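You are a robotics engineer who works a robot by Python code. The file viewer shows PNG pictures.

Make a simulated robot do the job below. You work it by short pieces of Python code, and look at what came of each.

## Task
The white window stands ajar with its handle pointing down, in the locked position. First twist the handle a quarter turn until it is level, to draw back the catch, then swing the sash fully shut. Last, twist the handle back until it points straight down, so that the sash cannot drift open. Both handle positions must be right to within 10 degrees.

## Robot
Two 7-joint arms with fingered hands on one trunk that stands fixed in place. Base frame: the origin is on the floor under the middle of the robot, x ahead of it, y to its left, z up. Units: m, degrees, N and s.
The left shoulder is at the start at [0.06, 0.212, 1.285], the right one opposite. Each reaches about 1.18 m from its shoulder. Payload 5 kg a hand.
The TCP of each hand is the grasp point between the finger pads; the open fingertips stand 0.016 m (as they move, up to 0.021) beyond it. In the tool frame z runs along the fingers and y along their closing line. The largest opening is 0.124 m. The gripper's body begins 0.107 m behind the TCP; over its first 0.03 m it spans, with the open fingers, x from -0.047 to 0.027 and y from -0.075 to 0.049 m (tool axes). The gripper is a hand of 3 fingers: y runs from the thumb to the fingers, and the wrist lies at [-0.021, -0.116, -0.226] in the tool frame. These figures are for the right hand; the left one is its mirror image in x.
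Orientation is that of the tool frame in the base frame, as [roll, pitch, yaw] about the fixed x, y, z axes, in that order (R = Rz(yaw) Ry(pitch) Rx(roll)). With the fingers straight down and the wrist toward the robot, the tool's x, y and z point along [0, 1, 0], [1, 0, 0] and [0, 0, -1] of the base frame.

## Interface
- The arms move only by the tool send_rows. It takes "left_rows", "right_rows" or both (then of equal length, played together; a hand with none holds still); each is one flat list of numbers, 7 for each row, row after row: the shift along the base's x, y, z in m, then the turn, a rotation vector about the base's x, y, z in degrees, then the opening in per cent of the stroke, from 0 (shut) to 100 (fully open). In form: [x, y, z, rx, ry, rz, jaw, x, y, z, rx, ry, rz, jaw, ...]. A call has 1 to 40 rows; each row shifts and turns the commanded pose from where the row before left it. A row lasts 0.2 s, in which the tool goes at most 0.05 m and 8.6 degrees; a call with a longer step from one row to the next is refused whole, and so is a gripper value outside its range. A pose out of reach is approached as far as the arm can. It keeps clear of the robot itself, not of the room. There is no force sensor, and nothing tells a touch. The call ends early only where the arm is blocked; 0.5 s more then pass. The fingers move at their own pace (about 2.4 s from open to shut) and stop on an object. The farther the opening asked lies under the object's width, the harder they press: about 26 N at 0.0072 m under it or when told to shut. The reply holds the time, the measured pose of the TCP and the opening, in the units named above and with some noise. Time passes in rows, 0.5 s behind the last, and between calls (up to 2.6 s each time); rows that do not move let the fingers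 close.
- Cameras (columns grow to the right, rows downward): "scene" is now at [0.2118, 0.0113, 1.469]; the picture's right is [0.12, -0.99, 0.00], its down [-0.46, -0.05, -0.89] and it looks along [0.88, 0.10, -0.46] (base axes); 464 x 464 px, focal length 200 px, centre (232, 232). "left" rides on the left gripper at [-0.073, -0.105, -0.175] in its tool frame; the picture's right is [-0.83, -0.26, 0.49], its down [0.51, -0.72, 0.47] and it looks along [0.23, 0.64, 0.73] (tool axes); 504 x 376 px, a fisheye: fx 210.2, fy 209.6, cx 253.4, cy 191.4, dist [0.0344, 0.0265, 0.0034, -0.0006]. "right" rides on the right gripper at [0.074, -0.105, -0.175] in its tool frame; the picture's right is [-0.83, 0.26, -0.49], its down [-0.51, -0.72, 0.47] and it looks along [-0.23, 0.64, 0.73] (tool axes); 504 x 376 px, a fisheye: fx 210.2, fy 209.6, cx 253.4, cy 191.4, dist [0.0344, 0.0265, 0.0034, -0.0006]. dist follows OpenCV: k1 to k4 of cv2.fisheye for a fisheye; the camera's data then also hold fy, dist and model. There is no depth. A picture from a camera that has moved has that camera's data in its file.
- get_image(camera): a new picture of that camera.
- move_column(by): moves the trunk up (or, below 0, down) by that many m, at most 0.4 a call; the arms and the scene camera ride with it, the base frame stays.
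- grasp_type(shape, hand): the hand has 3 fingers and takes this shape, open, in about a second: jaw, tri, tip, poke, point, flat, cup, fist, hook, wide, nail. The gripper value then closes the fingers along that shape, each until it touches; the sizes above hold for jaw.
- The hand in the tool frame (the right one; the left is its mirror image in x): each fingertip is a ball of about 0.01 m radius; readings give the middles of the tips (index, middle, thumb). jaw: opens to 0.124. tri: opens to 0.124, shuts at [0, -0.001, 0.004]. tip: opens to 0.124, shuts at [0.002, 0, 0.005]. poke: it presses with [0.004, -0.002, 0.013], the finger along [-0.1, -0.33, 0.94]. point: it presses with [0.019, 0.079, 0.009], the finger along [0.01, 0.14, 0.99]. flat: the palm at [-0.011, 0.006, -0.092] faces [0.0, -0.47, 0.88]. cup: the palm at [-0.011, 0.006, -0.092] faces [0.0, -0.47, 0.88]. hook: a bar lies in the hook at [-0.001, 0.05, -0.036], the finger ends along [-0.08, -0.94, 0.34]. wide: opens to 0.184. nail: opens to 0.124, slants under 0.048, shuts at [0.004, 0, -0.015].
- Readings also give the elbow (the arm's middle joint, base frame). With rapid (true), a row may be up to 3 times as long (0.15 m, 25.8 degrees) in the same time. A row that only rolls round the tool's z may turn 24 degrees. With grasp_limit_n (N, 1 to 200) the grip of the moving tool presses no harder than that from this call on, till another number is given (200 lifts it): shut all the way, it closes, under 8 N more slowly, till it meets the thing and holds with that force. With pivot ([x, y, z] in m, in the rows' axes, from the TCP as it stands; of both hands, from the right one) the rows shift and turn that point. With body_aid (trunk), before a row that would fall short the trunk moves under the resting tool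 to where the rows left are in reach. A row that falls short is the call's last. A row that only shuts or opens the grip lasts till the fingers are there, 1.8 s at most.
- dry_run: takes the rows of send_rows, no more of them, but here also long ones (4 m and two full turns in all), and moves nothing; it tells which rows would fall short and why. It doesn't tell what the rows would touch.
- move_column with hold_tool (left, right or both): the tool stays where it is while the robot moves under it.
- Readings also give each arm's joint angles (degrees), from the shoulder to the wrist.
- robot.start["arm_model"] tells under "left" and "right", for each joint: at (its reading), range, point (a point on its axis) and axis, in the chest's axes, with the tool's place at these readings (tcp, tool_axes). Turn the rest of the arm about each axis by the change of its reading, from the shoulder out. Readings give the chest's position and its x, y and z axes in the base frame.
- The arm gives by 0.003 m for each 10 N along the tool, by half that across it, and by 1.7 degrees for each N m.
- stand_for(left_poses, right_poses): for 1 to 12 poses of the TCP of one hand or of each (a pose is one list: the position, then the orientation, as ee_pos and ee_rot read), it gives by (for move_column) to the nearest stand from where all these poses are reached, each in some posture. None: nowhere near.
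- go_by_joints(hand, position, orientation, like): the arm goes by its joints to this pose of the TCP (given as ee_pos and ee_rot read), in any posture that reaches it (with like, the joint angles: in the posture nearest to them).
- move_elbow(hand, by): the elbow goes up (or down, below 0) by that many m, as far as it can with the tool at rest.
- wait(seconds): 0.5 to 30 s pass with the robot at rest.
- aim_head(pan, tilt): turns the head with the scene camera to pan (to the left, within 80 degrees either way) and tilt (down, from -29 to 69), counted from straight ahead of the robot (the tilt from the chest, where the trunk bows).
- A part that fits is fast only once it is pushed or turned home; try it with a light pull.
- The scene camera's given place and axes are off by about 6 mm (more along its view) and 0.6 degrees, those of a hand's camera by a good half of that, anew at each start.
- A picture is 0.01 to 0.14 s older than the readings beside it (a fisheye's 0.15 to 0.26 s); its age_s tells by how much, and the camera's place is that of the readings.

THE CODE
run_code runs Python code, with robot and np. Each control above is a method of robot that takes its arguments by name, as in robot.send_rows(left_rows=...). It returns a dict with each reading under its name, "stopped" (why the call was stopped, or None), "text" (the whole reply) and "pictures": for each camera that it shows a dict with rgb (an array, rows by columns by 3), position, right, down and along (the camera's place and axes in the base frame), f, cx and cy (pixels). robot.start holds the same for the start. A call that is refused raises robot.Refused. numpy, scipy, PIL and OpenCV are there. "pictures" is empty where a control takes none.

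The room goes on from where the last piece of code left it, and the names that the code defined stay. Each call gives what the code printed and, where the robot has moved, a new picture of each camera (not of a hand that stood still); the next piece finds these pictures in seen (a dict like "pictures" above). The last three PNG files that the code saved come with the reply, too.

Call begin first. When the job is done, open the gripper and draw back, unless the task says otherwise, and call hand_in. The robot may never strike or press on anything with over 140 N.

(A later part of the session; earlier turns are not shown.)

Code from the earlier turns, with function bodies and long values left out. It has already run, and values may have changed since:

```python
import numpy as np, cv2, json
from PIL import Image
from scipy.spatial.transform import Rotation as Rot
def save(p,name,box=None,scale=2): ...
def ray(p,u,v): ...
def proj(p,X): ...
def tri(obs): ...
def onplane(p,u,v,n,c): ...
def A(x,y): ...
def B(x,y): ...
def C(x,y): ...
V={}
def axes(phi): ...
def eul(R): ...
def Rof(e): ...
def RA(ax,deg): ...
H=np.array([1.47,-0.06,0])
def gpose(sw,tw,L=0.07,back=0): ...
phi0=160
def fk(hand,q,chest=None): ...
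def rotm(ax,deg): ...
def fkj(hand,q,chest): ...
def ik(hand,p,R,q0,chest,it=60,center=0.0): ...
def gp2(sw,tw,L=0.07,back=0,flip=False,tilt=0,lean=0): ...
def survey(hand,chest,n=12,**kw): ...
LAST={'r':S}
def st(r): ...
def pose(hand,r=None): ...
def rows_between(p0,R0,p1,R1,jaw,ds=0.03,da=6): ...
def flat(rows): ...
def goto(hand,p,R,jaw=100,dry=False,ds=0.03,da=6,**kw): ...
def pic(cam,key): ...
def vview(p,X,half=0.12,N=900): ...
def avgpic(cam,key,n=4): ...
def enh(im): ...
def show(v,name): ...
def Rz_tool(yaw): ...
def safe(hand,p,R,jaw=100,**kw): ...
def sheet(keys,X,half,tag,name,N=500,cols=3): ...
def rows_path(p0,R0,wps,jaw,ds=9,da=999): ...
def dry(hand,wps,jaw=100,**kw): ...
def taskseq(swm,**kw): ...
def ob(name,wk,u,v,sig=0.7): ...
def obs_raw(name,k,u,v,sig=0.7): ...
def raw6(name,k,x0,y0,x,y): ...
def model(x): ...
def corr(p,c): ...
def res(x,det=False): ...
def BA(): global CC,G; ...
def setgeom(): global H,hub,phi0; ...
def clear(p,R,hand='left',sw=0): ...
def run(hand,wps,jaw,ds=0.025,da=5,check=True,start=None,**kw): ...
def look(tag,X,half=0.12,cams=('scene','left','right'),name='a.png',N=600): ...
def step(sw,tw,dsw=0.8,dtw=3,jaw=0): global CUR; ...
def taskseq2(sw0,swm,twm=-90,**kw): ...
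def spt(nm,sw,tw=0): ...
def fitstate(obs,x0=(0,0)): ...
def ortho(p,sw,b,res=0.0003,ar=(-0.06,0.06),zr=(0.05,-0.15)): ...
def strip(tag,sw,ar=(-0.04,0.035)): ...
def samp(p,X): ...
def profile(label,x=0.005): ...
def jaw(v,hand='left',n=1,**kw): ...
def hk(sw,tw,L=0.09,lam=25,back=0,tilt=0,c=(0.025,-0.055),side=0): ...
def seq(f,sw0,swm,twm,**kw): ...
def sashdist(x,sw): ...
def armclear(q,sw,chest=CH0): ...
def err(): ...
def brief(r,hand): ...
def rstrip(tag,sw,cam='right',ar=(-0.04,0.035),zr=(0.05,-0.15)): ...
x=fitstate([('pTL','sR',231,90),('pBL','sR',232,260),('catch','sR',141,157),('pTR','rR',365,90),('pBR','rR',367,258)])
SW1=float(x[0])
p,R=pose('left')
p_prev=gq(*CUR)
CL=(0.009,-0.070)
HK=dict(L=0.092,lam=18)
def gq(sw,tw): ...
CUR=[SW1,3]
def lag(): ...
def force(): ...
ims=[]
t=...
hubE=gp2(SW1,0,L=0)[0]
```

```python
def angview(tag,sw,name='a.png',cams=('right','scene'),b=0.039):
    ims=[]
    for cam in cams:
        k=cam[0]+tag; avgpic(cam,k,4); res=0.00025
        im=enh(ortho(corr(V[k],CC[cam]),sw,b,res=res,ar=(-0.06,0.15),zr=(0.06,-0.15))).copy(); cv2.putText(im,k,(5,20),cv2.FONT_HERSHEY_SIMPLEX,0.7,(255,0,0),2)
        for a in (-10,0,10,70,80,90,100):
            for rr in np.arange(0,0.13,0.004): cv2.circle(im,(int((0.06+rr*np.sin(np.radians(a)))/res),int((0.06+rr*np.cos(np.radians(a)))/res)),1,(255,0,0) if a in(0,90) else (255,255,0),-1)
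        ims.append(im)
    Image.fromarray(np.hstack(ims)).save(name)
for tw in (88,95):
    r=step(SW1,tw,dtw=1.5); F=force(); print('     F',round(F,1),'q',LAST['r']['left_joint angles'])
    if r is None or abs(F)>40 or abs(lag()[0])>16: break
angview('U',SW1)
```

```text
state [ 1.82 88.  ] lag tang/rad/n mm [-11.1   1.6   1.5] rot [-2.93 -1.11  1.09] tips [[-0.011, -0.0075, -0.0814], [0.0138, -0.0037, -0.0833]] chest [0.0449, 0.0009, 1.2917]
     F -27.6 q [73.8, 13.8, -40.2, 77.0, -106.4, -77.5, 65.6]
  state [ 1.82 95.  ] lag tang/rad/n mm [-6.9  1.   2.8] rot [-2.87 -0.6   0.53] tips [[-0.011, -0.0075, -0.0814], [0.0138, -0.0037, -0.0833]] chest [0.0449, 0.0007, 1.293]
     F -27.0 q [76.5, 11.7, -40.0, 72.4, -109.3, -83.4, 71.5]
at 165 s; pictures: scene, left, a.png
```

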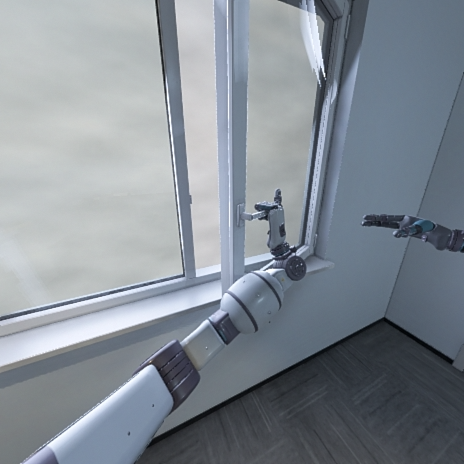

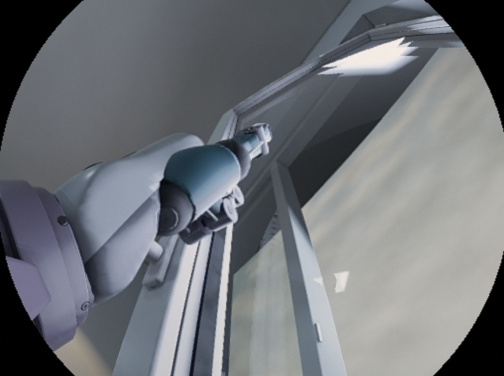

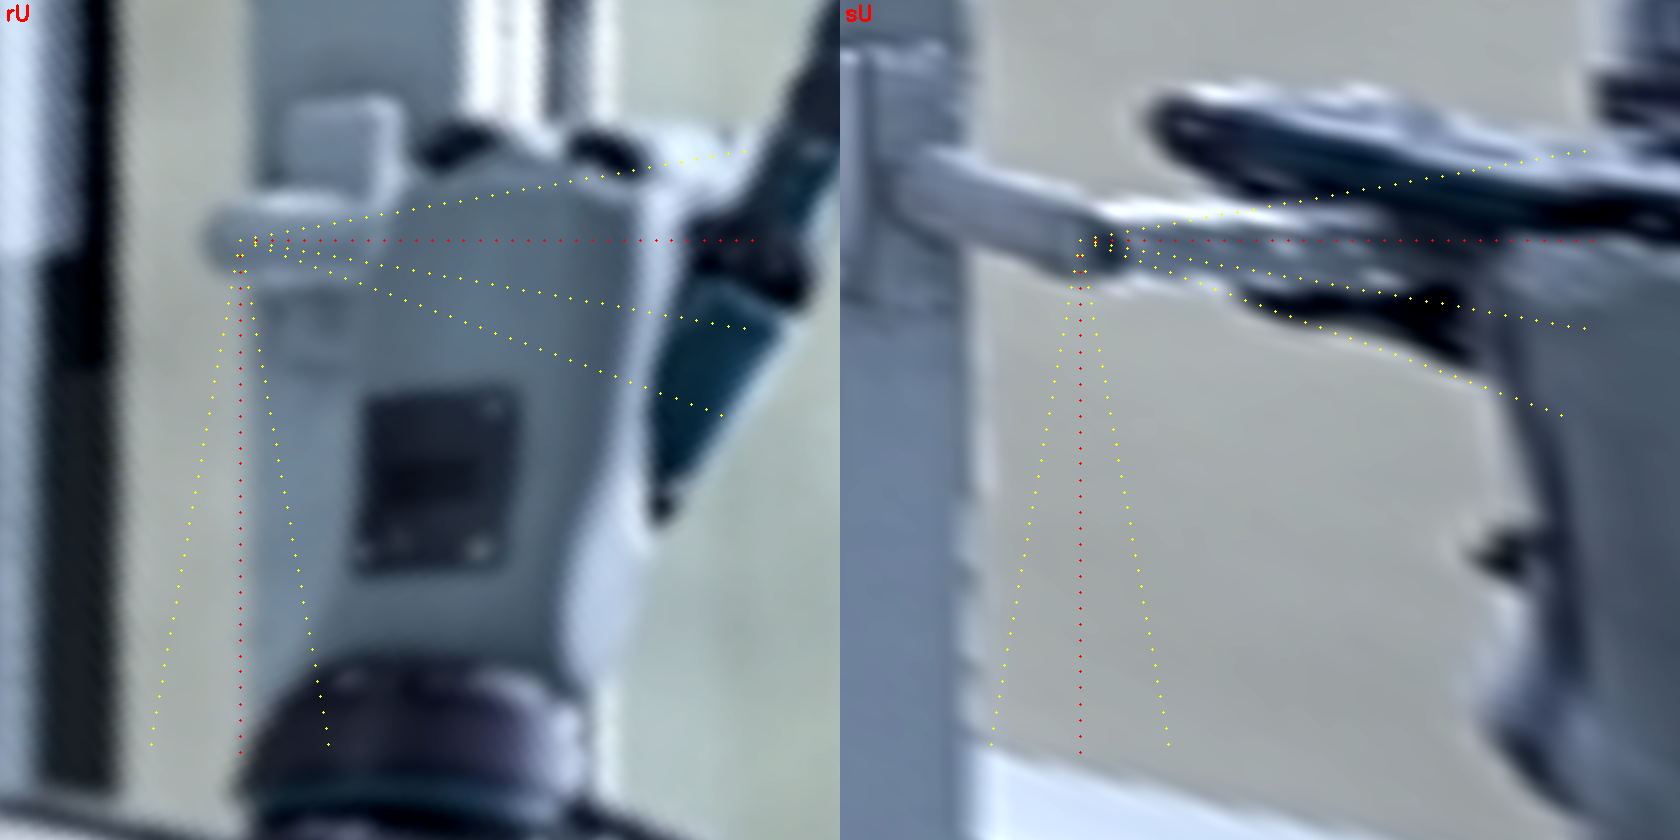

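```python
r=step(SW1,96.5,dtw=0.8); print(force())
r=step(SW1,90.5,dtw=1.2); print(force())
angview('V',SW1)
look('V2',hubE+[0,0,-0.0],name='b.png')
```

```text
state [ 1.82 96.5 ] lag tang/rad/n mm [-7.5  2.1  2.9] rot [-3.16 -0.63  0.62] tips [[-0.011, -0.0075, -0.0814], [0.0138, -0.0037, -0.0833]] chest [0.0451, 0.0008, 1.293]
-29.48650660865271
  state [ 1.82 90.5 ] lag tang/rad/n mm [0.8 3.5 2.2] rot [-1.5   0.49 -0.15] tips [[-0.0105, -0.0058, -0.0802], [0.0138, -0.0037, -0.0833]] chest [0.0433, 0.0003, 1.2926]
-15.385086231633759
at 168 s; pictures: scene, left, a.png, b.png
```

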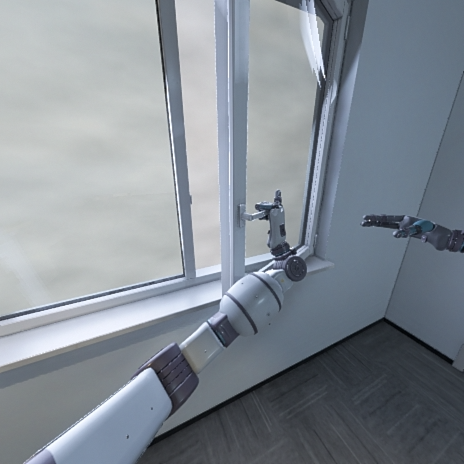

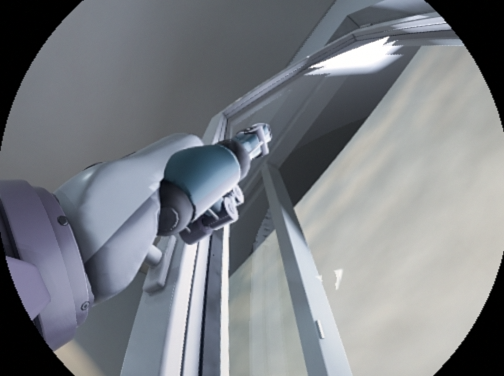

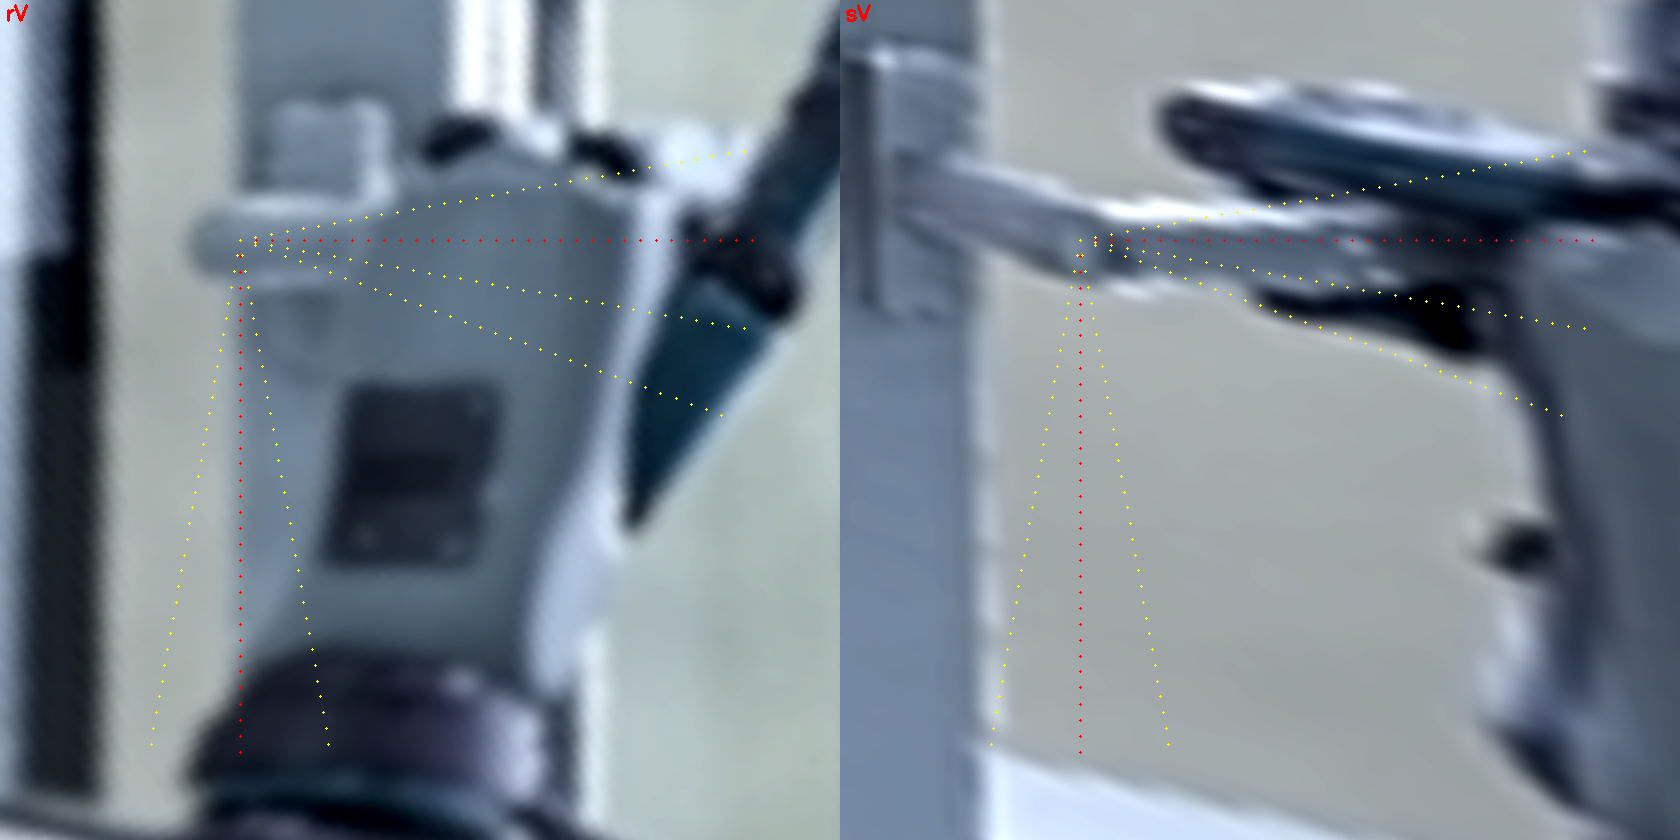

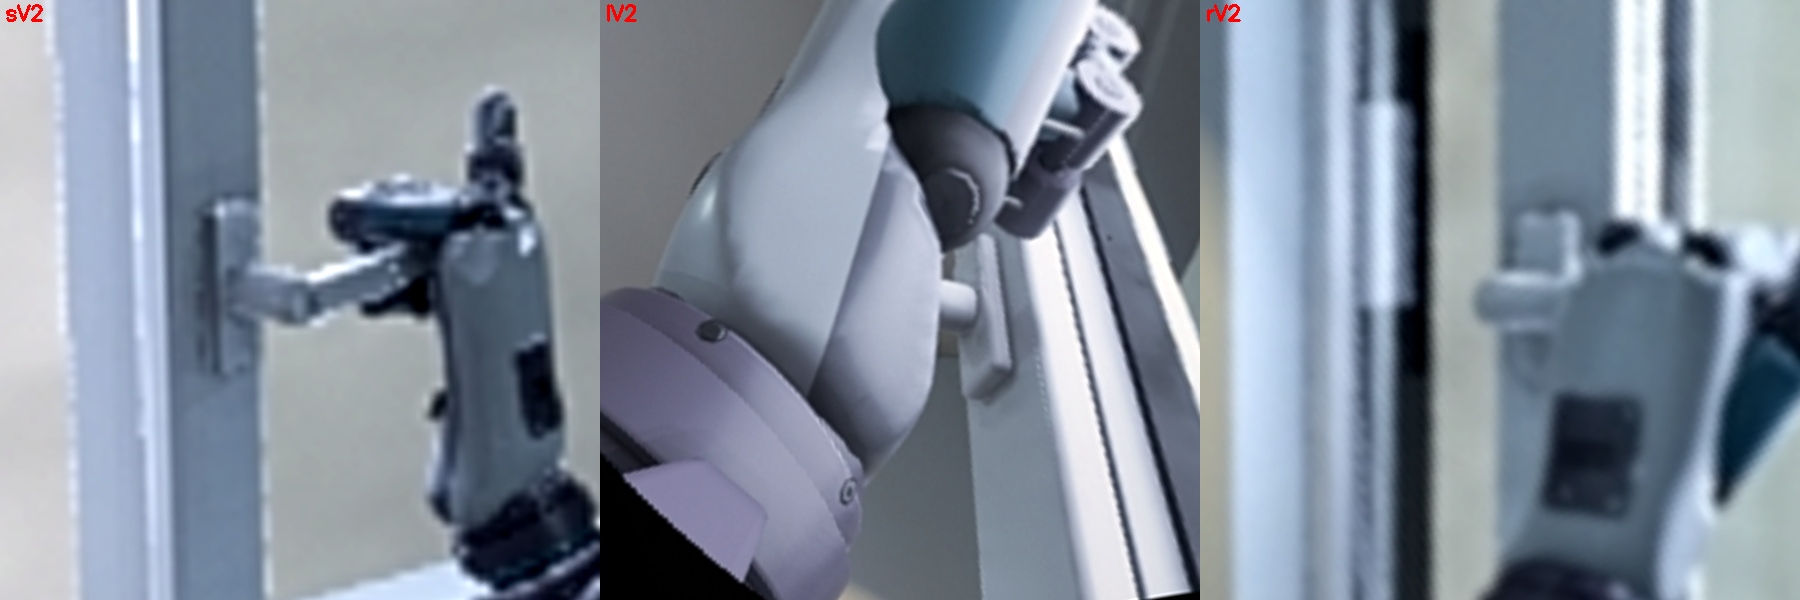

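```python
r=step(SW1,89,dtw=1.0)
for sw in (7,12,17,21.5):
    r=step(sw,89,dsw=0.6); print('     F',round(force(),1),'q',LAST['r']['left_joint angles'],'elbow',LAST['r']['left_elbow'])
    l=lag()
    if r is None or abs(l[1])>10 or abs(l[2])>8: break
st(robot.aim_head(pan=28,tilt=18))
look('W',gp2(CUR[0],0,L=0)[0],name='b.png')
```

```text
state [ 1.82 89.  ] lag tang/rad/n mm [1.8 2.7 0.6] rot [-0.99  0.93 -0.22] tips [[-0.0109, -0.0043, -0.0802], [0.0138, -0.0037, -0.0833]] chest [0.043, 0.0004, 1.2926]
  state [ 7 89] lag tang/rad/n mm [1.6 0.8 2.6] rot [-0.8   0.24 -0.13] tips [[-0.011, -0.0047, -0.0787], [0.0138, -0.0037, -0.0833]] chest [0.044, -0.0011, 1.2915]
     F -9.4 q [75.7, 16.5, -38.3, 74.8, -102.6, -75.7, 73.6] elbow [0.4454, 0.3237, 1.0245]
  state [12 89] lag tang/rad/n mm [3.  0.4 2.3] rot [-0.59  0.75 -0.07] tips [[-0.011, -0.0047, -0.0787], [0.0138, -0.0037, -0.0833]] chest [0.0442, -0.0013, 1.2915]
     F -7.6 q [76.7, 19.8, -37.5, 72.0, -100.5, -72.0, 81.9] elbow [0.4486, 0.356, 1.0341]
  state [17 89] lag tang/rad/n mm [ 2.8 -0.7  1.1] rot [-0.6   0.31 -0.  ] tips [[-0.011, -0.0047, -0.0787], [0.0138, -0.0037, -0.0833]] chest [0.0425, -0.0003, 1.2927]
     F -7.6 q [78.8, 22.6, -37.6, 66.9, -99.3, -68.0, 92.0] elbow [0.4468, 0.375, 1.0529]
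  state [21.5 89. ] lag tang/rad/n mm [2.6 0.5 1.3] rot [-0.3   0.34 -0.1 ] tips [[-0.011, -0.0047, -0.0787], [0.0138, -0.0037, -0.0833]] chest [0.0422, -0.0003, 1.2927]
     F -5.1 q [81.9, 24.0, -38.8, 59.7, -99.6, -65.1, 102.2] elbow [0.4594, 0.3866, 1.0739]
at 181 s; pictures: scene, left, b.png
```

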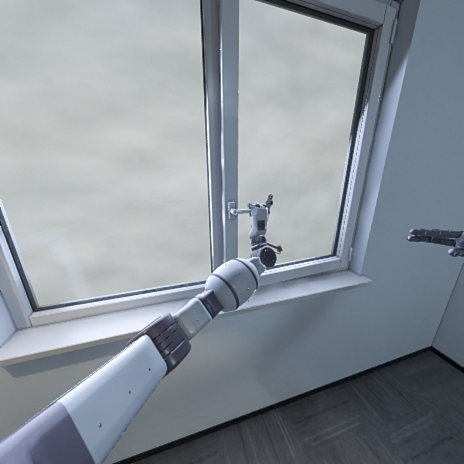

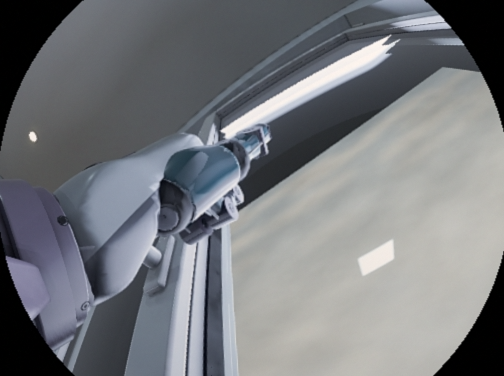

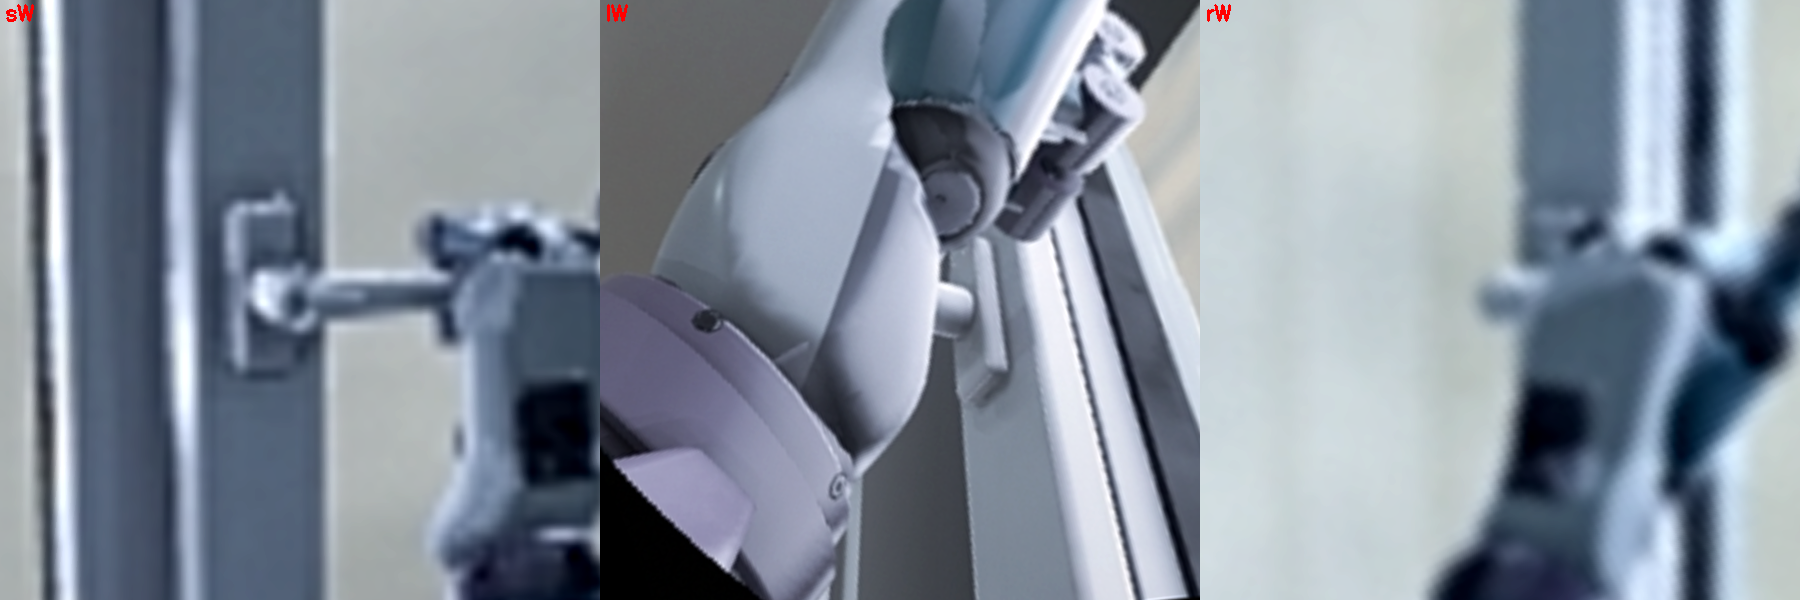

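```python
def meas_sw():
    p,R=pose('left'); c=p+R@[0,*CL]; c0=gq(0,CUR[1]); c0=c0[0]+c0[1]@[0,*CL]
    a=lambda x: np.degrees(np.arctan2(x[1]-H[1],x[0]-H[0])); return a(c0)-a(c)
for sw in (23,23.6,24.1,24.5,24.9,25.3,25.7,26.1,26.5):
    r=step(sw,89,dsw=0.25); l=lag(); print('     measured swing',round(meas_sw(),2))
    if r is None or l[2]<-9: break
look('X',gp2(24.7,0,L=0)[0],name='b.png')
```

```text
state [23 89] lag tang/rad/n mm [ 1.5 -1.3  1.9] rot [-0.6   0.09  0.03] tips [[-0.011, -0.0047, -0.0787], [0.0138, -0.0037, -0.0833]] chest [0.0424, -0.0, 1.2927]
     measured swing 23.17
  state [23.6 89. ] lag tang/rad/n mm [ 1.9 -0.7  0.8] rot [-0.69  0.37  0.12] tips [[-0.011, -0.0047, -0.0787], [0.0138, -0.0037, -0.0833]] chest [0.0421, -0.0003, 1.2927]
     measured swing 23.67
  state [24.1 89. ] lag tang/rad/n mm [2.7 0.5 0.5] rot [-0.7   0.15  0.15] tips [[-0.011, -0.0047, -0.0787], [0.0138, -0.0037, -0.0833]] chest [0.0427, 0.0001, 1.2916]
     measured swing 24.14
  state [24.5 89. ] lag tang/rad/n mm [3.  0.9 2. ] rot [-0.39  0.21  0.28] tips [[-0.011, -0.0047, -0.0787], [0.0138, -0.0037, -0.0833]] chest [0.0433, 0.0003, 1.2903]
     measured swing 24.67
  state [24.9 89. ] lag tang/rad/n mm [ 2.8 -0.2  1.6] rot [-0.39  0.21  0.28] tips [[-0.011, -0.0047, -0.0787], [0.0138, -0.0037, -0.0833]] chest [0.0436, 0.0004, 1.2903]
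     measured swing 25.05
  state [25.3 89. ] lag tang/rad/n mm [ 2.6 -0.5 -0.2] rot [-0.39  0.28  0.09] tips [[-0.011, -0.0047, -0.0787], [0.0138, -0.0037, -0.0833]] chest [0.0432, 0.0, 1.2903]
     measured swing 25.29
  state [25.7 89. ] lag tang/rad/n mm [ 2.4  0.1 -5. ] rot [-0.4  -0.07  0.19] tips [[-0.0113, -0.0052, -0.0801], [0.0138, -0.0037, -0.0833]] chest [0.0415, -0.0011, 1.2912]
     measured swing 25.25
  state [26.1 89. ] lag tang/rad/n mm [ 2.2  1.4 -7.1] rot [-0.3  -0.17  0.16] tips [[-0.0113, -0.0052, -0.0801], [0.0133, -0.0049, -0.0843]] chest [0.0404, -0.0025, 1.292]
     measured swing 25.47
  state [26.5 89. ] lag tang/rad/n mm [ 3.2  1.2 -9.6] rot [-0.41 -0.58 -0.19] tips [[-0.0113, -0.0052, -0.0801], [0.0133, -0.0049, -0.0843]] chest [0.0389, -0.0019, 1.2931]
     measured swing 25.64
at 193 s; pictures: scene, left, b.png
```

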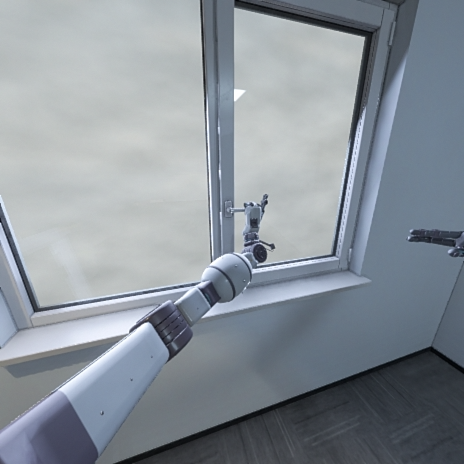

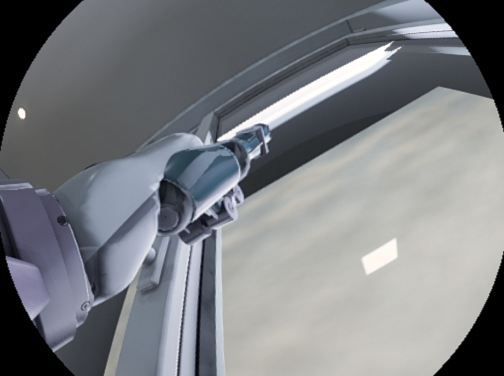

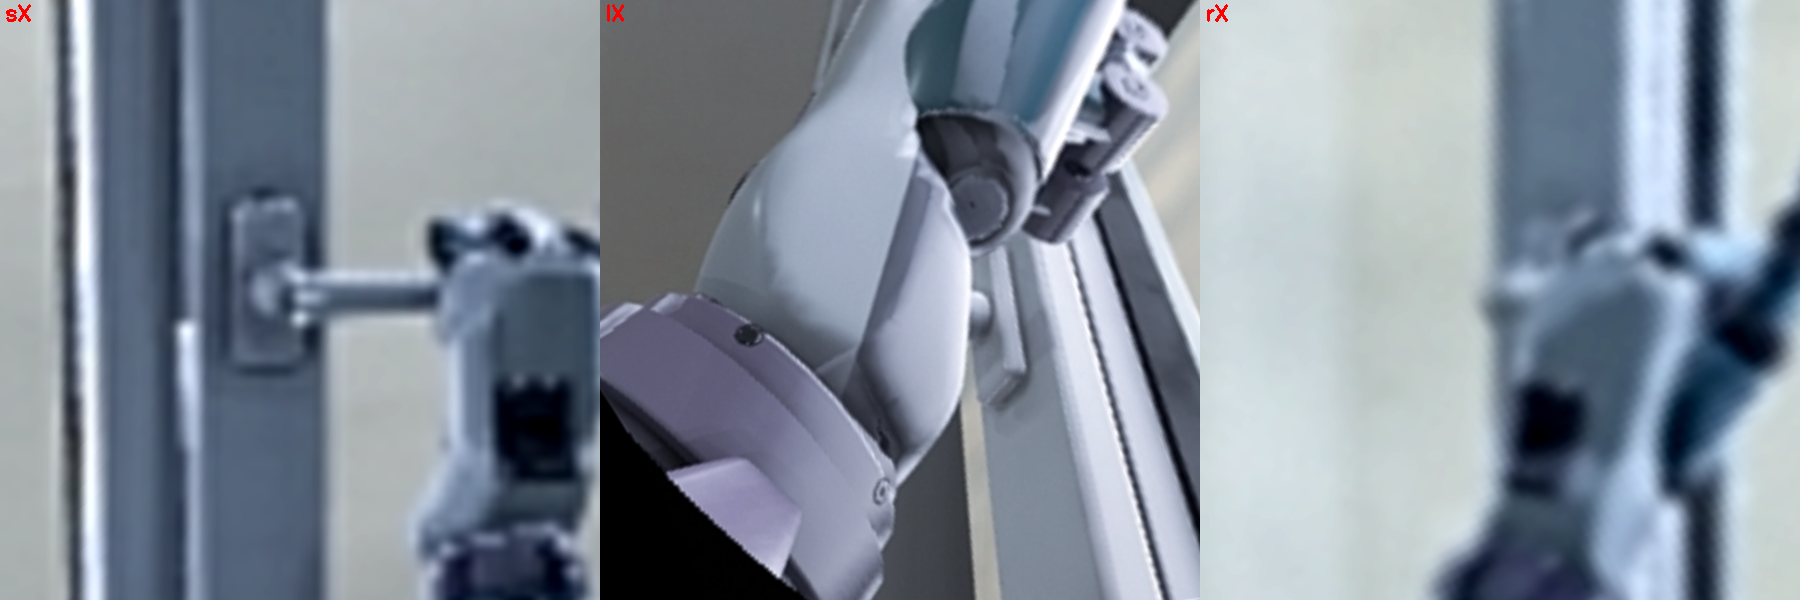

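```python
def grab(tag):
    out={}
    for cam in ('left','right'):
        out[cam]=avgpic(cam,cam[0]+tag,6)
    return out
def edgeprof(p,cam,b,z0,z1,a0,a1,sw=24.7,res=0.0002):
    s,n=axes(G['phi']-sw); a,z=np.meshgrid(np.arange(a0,a1,res),np.arange(z0,z1,0.002))
    X=H+a[...,None]*s-b*n+z[...,None]*np.array([0,0,1.])
    return samp(corr(p,CC[cam]),X).astype(float).mean((0,2))
D={}
D['26.5']=grab('y1')
step(26.9,89,dsw=0.2); print(meas_sw()); D['26.9']=grab('y2')
step(26.1,89,dsw=0.2); print(meas_sw()); D['26.1']=grab('y3')
import matplotlib; matplotlib.use('Agg'); import matplotlib.pyplot as plt
fig,ax=plt.subplots(3,1,figsize=(14,11))
for k,d in D.items():
    aa=np.arange(0.55,0.95,0.0002); ax[0].plot(aa,edgeprof(d['right'],'right',-0.007,1.45,1.7,0.55,0.95)[:len(aa)],label=k)
    aa=np.arange(-0.1,0.15,0.0002); ax[1].plot(aa,edgeprof(d['right'],'right',-0.007,1.2,1.6,-0.1,0.15)[:len(aa)],label=k)
    aa=np.arange(0.6,0.9,0.0002); ax[2].plot(aa,edgeprof(d['left'],'left',-0.007,1.20,1.25,0.6,0.9)[:len(aa)],label=k)
ax[0].legend(); [a.grid() for a in ax]; plt.tight_layout(); plt.savefig('a.png')
```

```text
state [26.9 89. ] lag tang/rad/n mm [  2.3   3.2 -11.8] rot [-0.71 -0.39  0.19] tips [[-0.0113, -0.0052, -0.0801], [0.0136, -0.0048, -0.0841]] chest [0.0393, -0.0036, 1.2932]
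25.837271919964792
  state [26.1 89. ] lag tang/rad/n mm [ 3.3  2.7 -3.7] rot [-0.29  0.31  0.31] tips [[-0.0109, -0.005, -0.0792], [0.0142, -0.0039, -0.0834]] chest [0.0414, -0.0013, 1.2932]
25.76039658833446
Traceback (most recent call last):
  File "code54", line 15, in <module>
    import matplotlib; matplotlib.use('Agg'); import matplotlib.pyplot as plt
    ^^^^^^^^^^^^^^^^^
ModuleNotFoundError: No module named 'matplotlib'
at 196 s; pictures: scene
```

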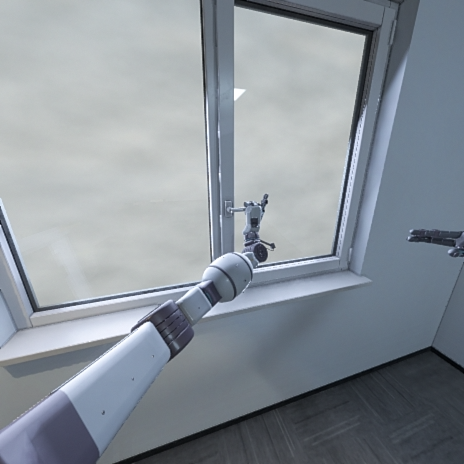

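```python
def plot(curves,x0,x1,Wd=1500,Hh=330):
    im=np.full((Hh,Wd,3),255,np.uint8); cols=[(255,0,0),(0,150,0),(0,0,255),(0,0,0)]
    for t in np.arange(np.ceil(x0*50)/50,x1,0.02):
        u=int((t-x0)/(x1-x0)*Wd); im[:,u]=220; cv2.putText(im,'%.2f'%t,(u,Hh-5),cv2.FONT_HERSHEY_SIMPLEX,0.45,(0,0,0),1)
    for c,col in zip(curves,cols):
        pts=np.stack([np.linspace(0,Wd,len(c)),Hh-1-c/255*Hh],1).astype(np.int32); cv2.polylines(im,[pts],False,col,1)
    return im
Image.fromarray(np.vstack([plot([edgeprof(d['right'],'right',-0.007,1.45,1.7,0.55,0.95) for d in D.values()],.55,.95),
  plot([edgeprof(d['right'],'right',-0.007,1.2,1.6,-0.1,0.15) for d in D.values()],-.1,.15),
  plot([edgeprof(d['left'],'left',-0.007,1.20,1.25,0.6,0.9) for d in D.values()],.6,.9)])).save('a.png')
save(D['26.1']['right'],'b.png',None,2.5)
```

```text
Traceback (most recent call last):
  File "code55", line 11, in <module>
    plot([edgeprof(d['left'],'left',-0.007,1.20,1.25,0.6,0.9) for d in D.values()],.6,.9)])).save('a.png')
    ~~~~^^^^^^^^^^^^^^^^^^^^^^^^^^^^^^^^^^^^^^^^^^^^^^^^^^^^^^^^^^^^^^^^^^^^^^^^^^^^^^^^^
  File "code55", line 5, in plot
    u=int((t-x0)/(x1-x0)*Wd); im[:,u]=220; cv2.putText(im,'%.2f'%t,(u,Hh-5),cv2.FONT_HERSHEY_SIMPLEX,0.45,(0,0,0),1)
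                              ~~^^^^^
IndexError: index 1500 is out of bounds for axis 1 with size 1500
at 196 s; pictures: none, as the robot has not moved
```

```python
def plot(curves,x0,x1,Wd=1500,Hh=330):
    im=np.full((Hh,Wd,3),255,np.uint8); cols=[(255,0,0),(0,150,0),(0,0,255),(0,0,0)]
    for t in np.arange(np.ceil(x0*50)/50,x1-1e-6,0.02):
        u=min(Wd-1,int((t-x0)/(x1-x0)*Wd)); im[:,u]=220; cv2.putText(im,'%.2f'%t,(u,Hh-5),cv2.FONT_HERSHEY_SIMPLEX,0.45,(0,0,0),1)
    for c,col in zip(curves,cols):
        pts=np.stack([np.linspace(0,Wd,len(c)),Hh-1-c/255*Hh],1).astype(np.int32); cv2.polylines(im,[pts],False,col,1)
    return im
Image.fromarray(np.vstack([plot([edgeprof(d['right'],'right',-0.007,1.45,1.7,0.55,0.95) for d in D.values()],.55,.95),
  plot([edgeprof(d['right'],'right',-0.007,1.2,1.6,-0.1,0.15) for d in D.values()],-.1,.15),
  plot([edgeprof(d['left'],'left',-0.007,1.20,1.25,0.6,0.9) for d in D.values()],.6,.9)])).save('a.png')
save(D['26.1']['right'],'b.png',None,2.5)
```

```text
at 196 s; pictures: a.png, b.png
```

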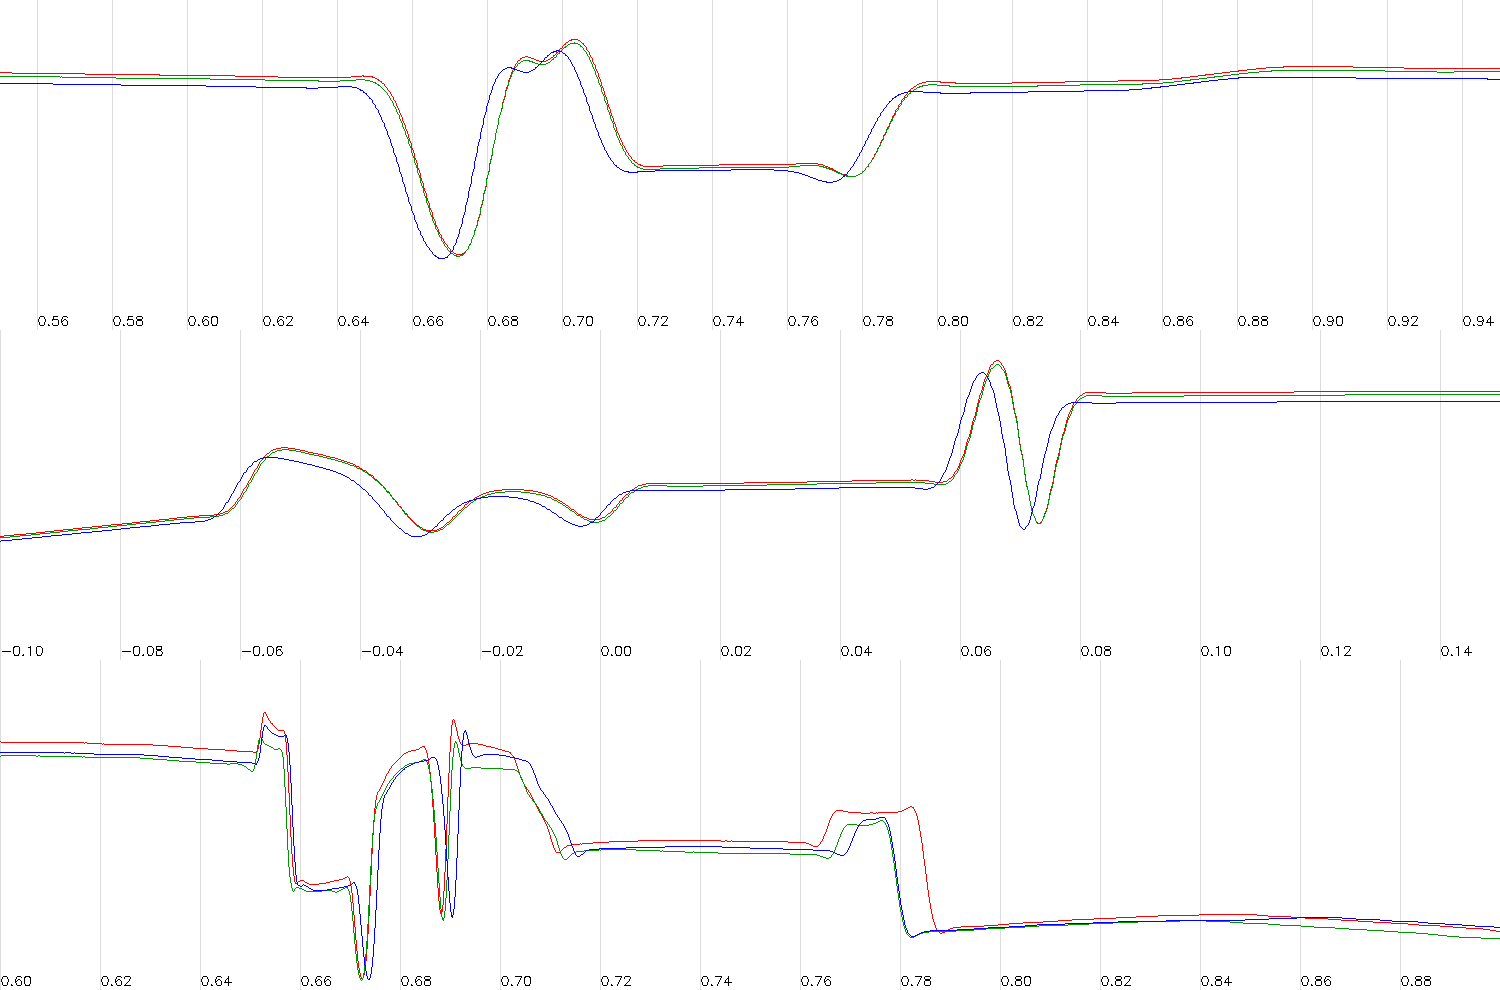

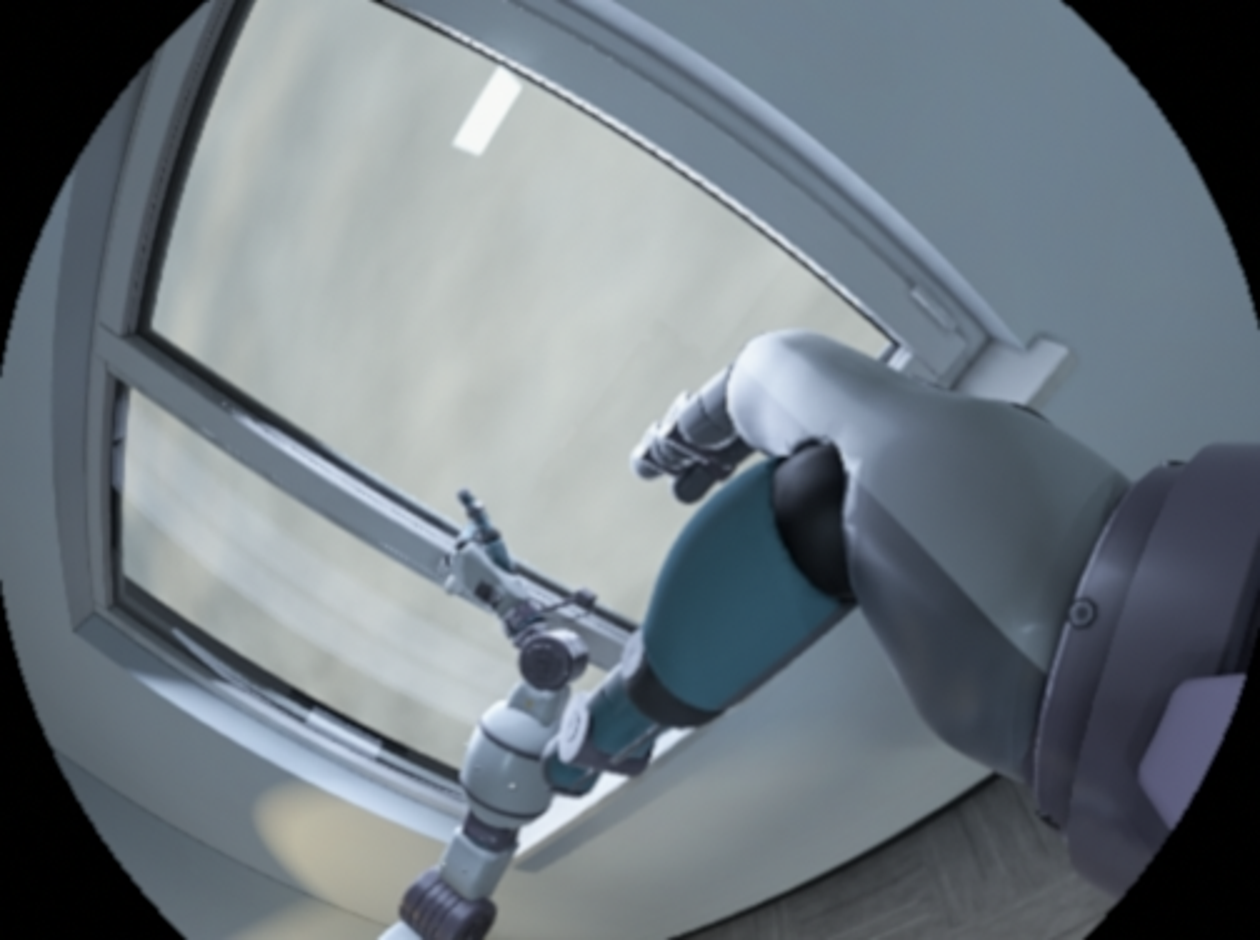

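```python
step(26.3,89,dsw=0.2)
print(dry('left',[gq(26.3,a) for a in (75,60,45,30,15,0,-18)],jaw=0))
for tw in (82,75,68,60):
    r=step(26.3,tw,dtw=1.5); F=force(); l=lag(); print('     F',round(F,1),'gap',LAST['r']['left_finger_gap'],'q',LAST['r']['left_joint angles'])
    if r is None or abs(F)>42 or abs(l[0])>18 or l[2]<-15: break
angview('Z',24.7)
```

```text
state [26.3 89. ] lag tang/rad/n mm [ 3.   2.9 -5.6] rot [-0.4   0.15  0.15] tips [[-0.0109, -0.005, -0.0792], [0.0138, -0.0044, -0.0843]] chest [0.0415, -0.0017, 1.2928]
7 rows: every row is in reach
  state [26.3 82. ] lag tang/rad/n mm [12.9  1.3 -4.7] rot [ 1.35  0.82 -1.32] tips [[-0.011, -0.0032, -0.0778], [0.014, -0.0058, -0.084]] chest [0.04, -0.0027, 1.293]
     F 8.9 gap 0.0 q [84.9, 26.2, -41.2, 53.3, -99.7, -57.6, 109.5]
  state [26.3 75. ] lag tang/rad/n mm [17.8 -0.7 -4.8] rot [ 2.37  1.22 -1.72] tips [[-0.012, -0.0026, -0.0767], [0.014, -0.0058, -0.084]] chest [0.0397, -0.0032, 1.293]
     F 17.6 gap 0.0 q [83.4, 28.7, -41.4, 57.3, -98.2, -52.4, 104.2]
  state [26.3 68. ] lag tang/rad/n mm [17.5 -1.5 -6. ] rot [ 2.35  1.11 -1.44] tips [[-0.012, -0.0026, -0.0767], [0.014, -0.0058, -0.084]] chest [0.0396, -0.0036, 1.2923]
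     F 17.5 gap 0.0 q [82.1, 31.4, -42.2, 60.6, -97.4, -47.3, 100.1]
  state [26.3 60. ] lag tang/rad/n mm [16.1  0.6 -5.7] rot [ 2.59  0.76 -1.34] tips [[-0.012, -0.0026, -0.0767], [0.014, -0.0058, -0.084]] chest [0.0402, -0.0049, 1.2935]
     F 19.5 gap 0.0 q [80.7, 34.6, -42.6, 64.3, -95.7, -41.0, 94.7]
at 205 s; pictures: scene, left, a.png
```

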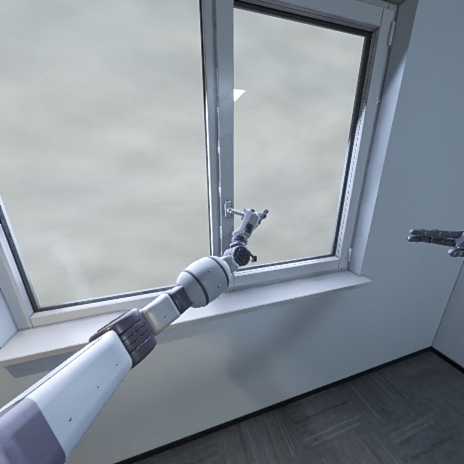

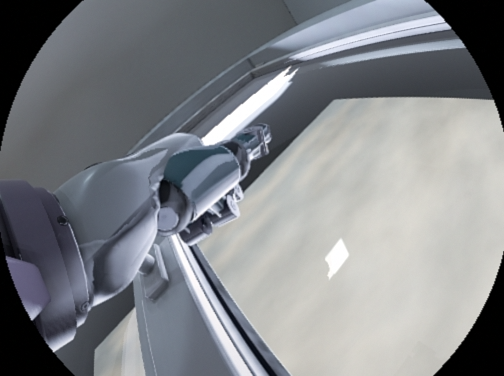

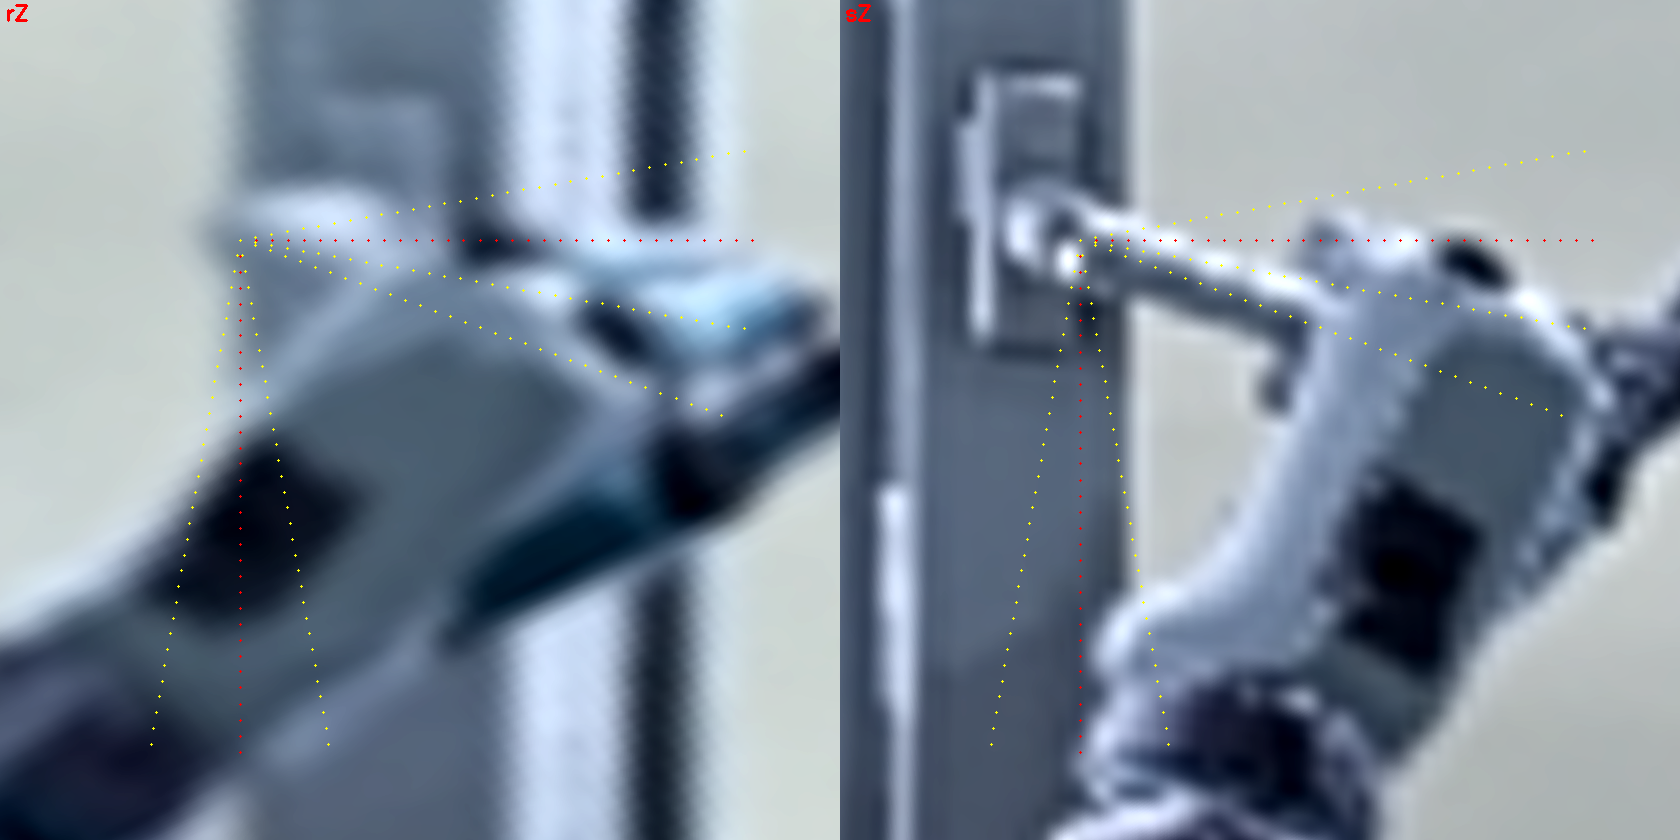

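```python
for tw in (52,44,36,28,20,12,4,-3):
    r=step(26.3,tw,dtw=1.5); F=force(); l=lag(); print('     F',round(F,1),'gap',LAST['r']['left_finger_gap'],'q',LAST['r']['left_joint angles'])
    if r is None or abs(F)>38 or abs(l[0])>24 or l[2]<-15 or l[2]>0: break
angview('Z2',24.7)
```

```text
state [26.3 52. ] lag tang/rad/n mm [15.3  1.8 -6. ] rot [ 2.58  1.04 -1.25] tips [[-0.012, -0.0026, -0.0767], [0.014, -0.0058, -0.084]] chest [0.0407, -0.0053, 1.2934]
     F 19.4 gap 0.0 q [79.5, 37.6, -42.9, 67.6, -93.7, -34.9, 89.2]
  state [26.3 44. ] lag tang/rad/n mm [15.4  0.7 -6.1] rot [ 2.86  0.94 -1.18] tips [[-0.012, -0.0026, -0.0767], [0.014, -0.0058, -0.084]] chest [0.0407, -0.0058, 1.2931]
     F 21.8 gap 0.0 q [78.4, 40.3, -42.5, 70.7, -90.1, -28.2, 82.2]
  state [26.3 36. ] lag tang/rad/n mm [15.3  2.6 -6.7] rot [ 2.9  -1.09 -2.89] tips [[-0.012, -0.0026, -0.0767], [0.014, -0.0058, -0.084]] chest [0.0419, -0.0051, 1.2933]
     F 22.2 gap 0.0 q [77.3, 42.7, -41.3, 73.4, -84.0, -20.8, 75.0]
  state [26.3 28. ] lag tang/rad/n mm [12.9  0.7 -7. ] rot [ 2.02 -0.01 -1.67] tips [[-0.012, -0.0026, -0.0767], [0.014, -0.0058, -0.084]] chest [0.042, -0.0055, 1.2904]
     F 14.6 gap 0.0 q [78.9, 46.6, -44.6, 75.8, -74.6, -16.0, 63.4]
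  state [26.3 20. ] lag tang/rad/n mm [10.9  1.  -6.5] rot [2.49 1.53 0.85] tips [[-0.012, -0.0026, -0.0767], [0.014, -0.0058, -0.084]] chest [0.0419, -0.0057, 1.2899]
     F 18.7 gap 0.0 q [86.7, 53.2, -58.8, 78.5, -57.5, -16.7, 49.0]
  state [26.3 12. ] lag tang/rad/n mm [11.1  2.1 -6.1] rot [ 2.94  0.59 -0.13] tips [[-0.012, -0.0026, -0.0767], [0.014, -0.0058, -0.084]] chest [0.0424, -0.0047, 1.2899]
     F 22.5 gap 0.0 q [97.3, 57.8, -74.5, 80.7, -43.3, -16.7, 40.9]
  state [26.3  4. ] lag tang/rad/n mm [14.6  1.  -7. ] rot [ 2.66  1.23 -1.02] tips [[-0.0114, -0.0024, -0.0768], [0.014, -0.0058, -0.084]] chest [0.0456, -0.0038, 1.2899]
     F 20.1 gap 0.0 q [108.4, 59.8, -89.2, 82.2, -33.1, -16.1, 33.6]
  state [26.3 -3. ] lag tang/rad/n mm [17.   0.3 -7.8] rot [ 2.34  2.09 -0.57] tips [[-0.012, -0.002, -0.0758], [0.0138, -0.0058, -0.0824]] chest [0.0453, -0.0035, 1.2894]
     F 17.4 gap 0.0 q [119.8, 60.5, -103.9, 83.3, -24.5, -15.1, 27.2]
at 221 s; pictures: scene, right, left, a.png
```

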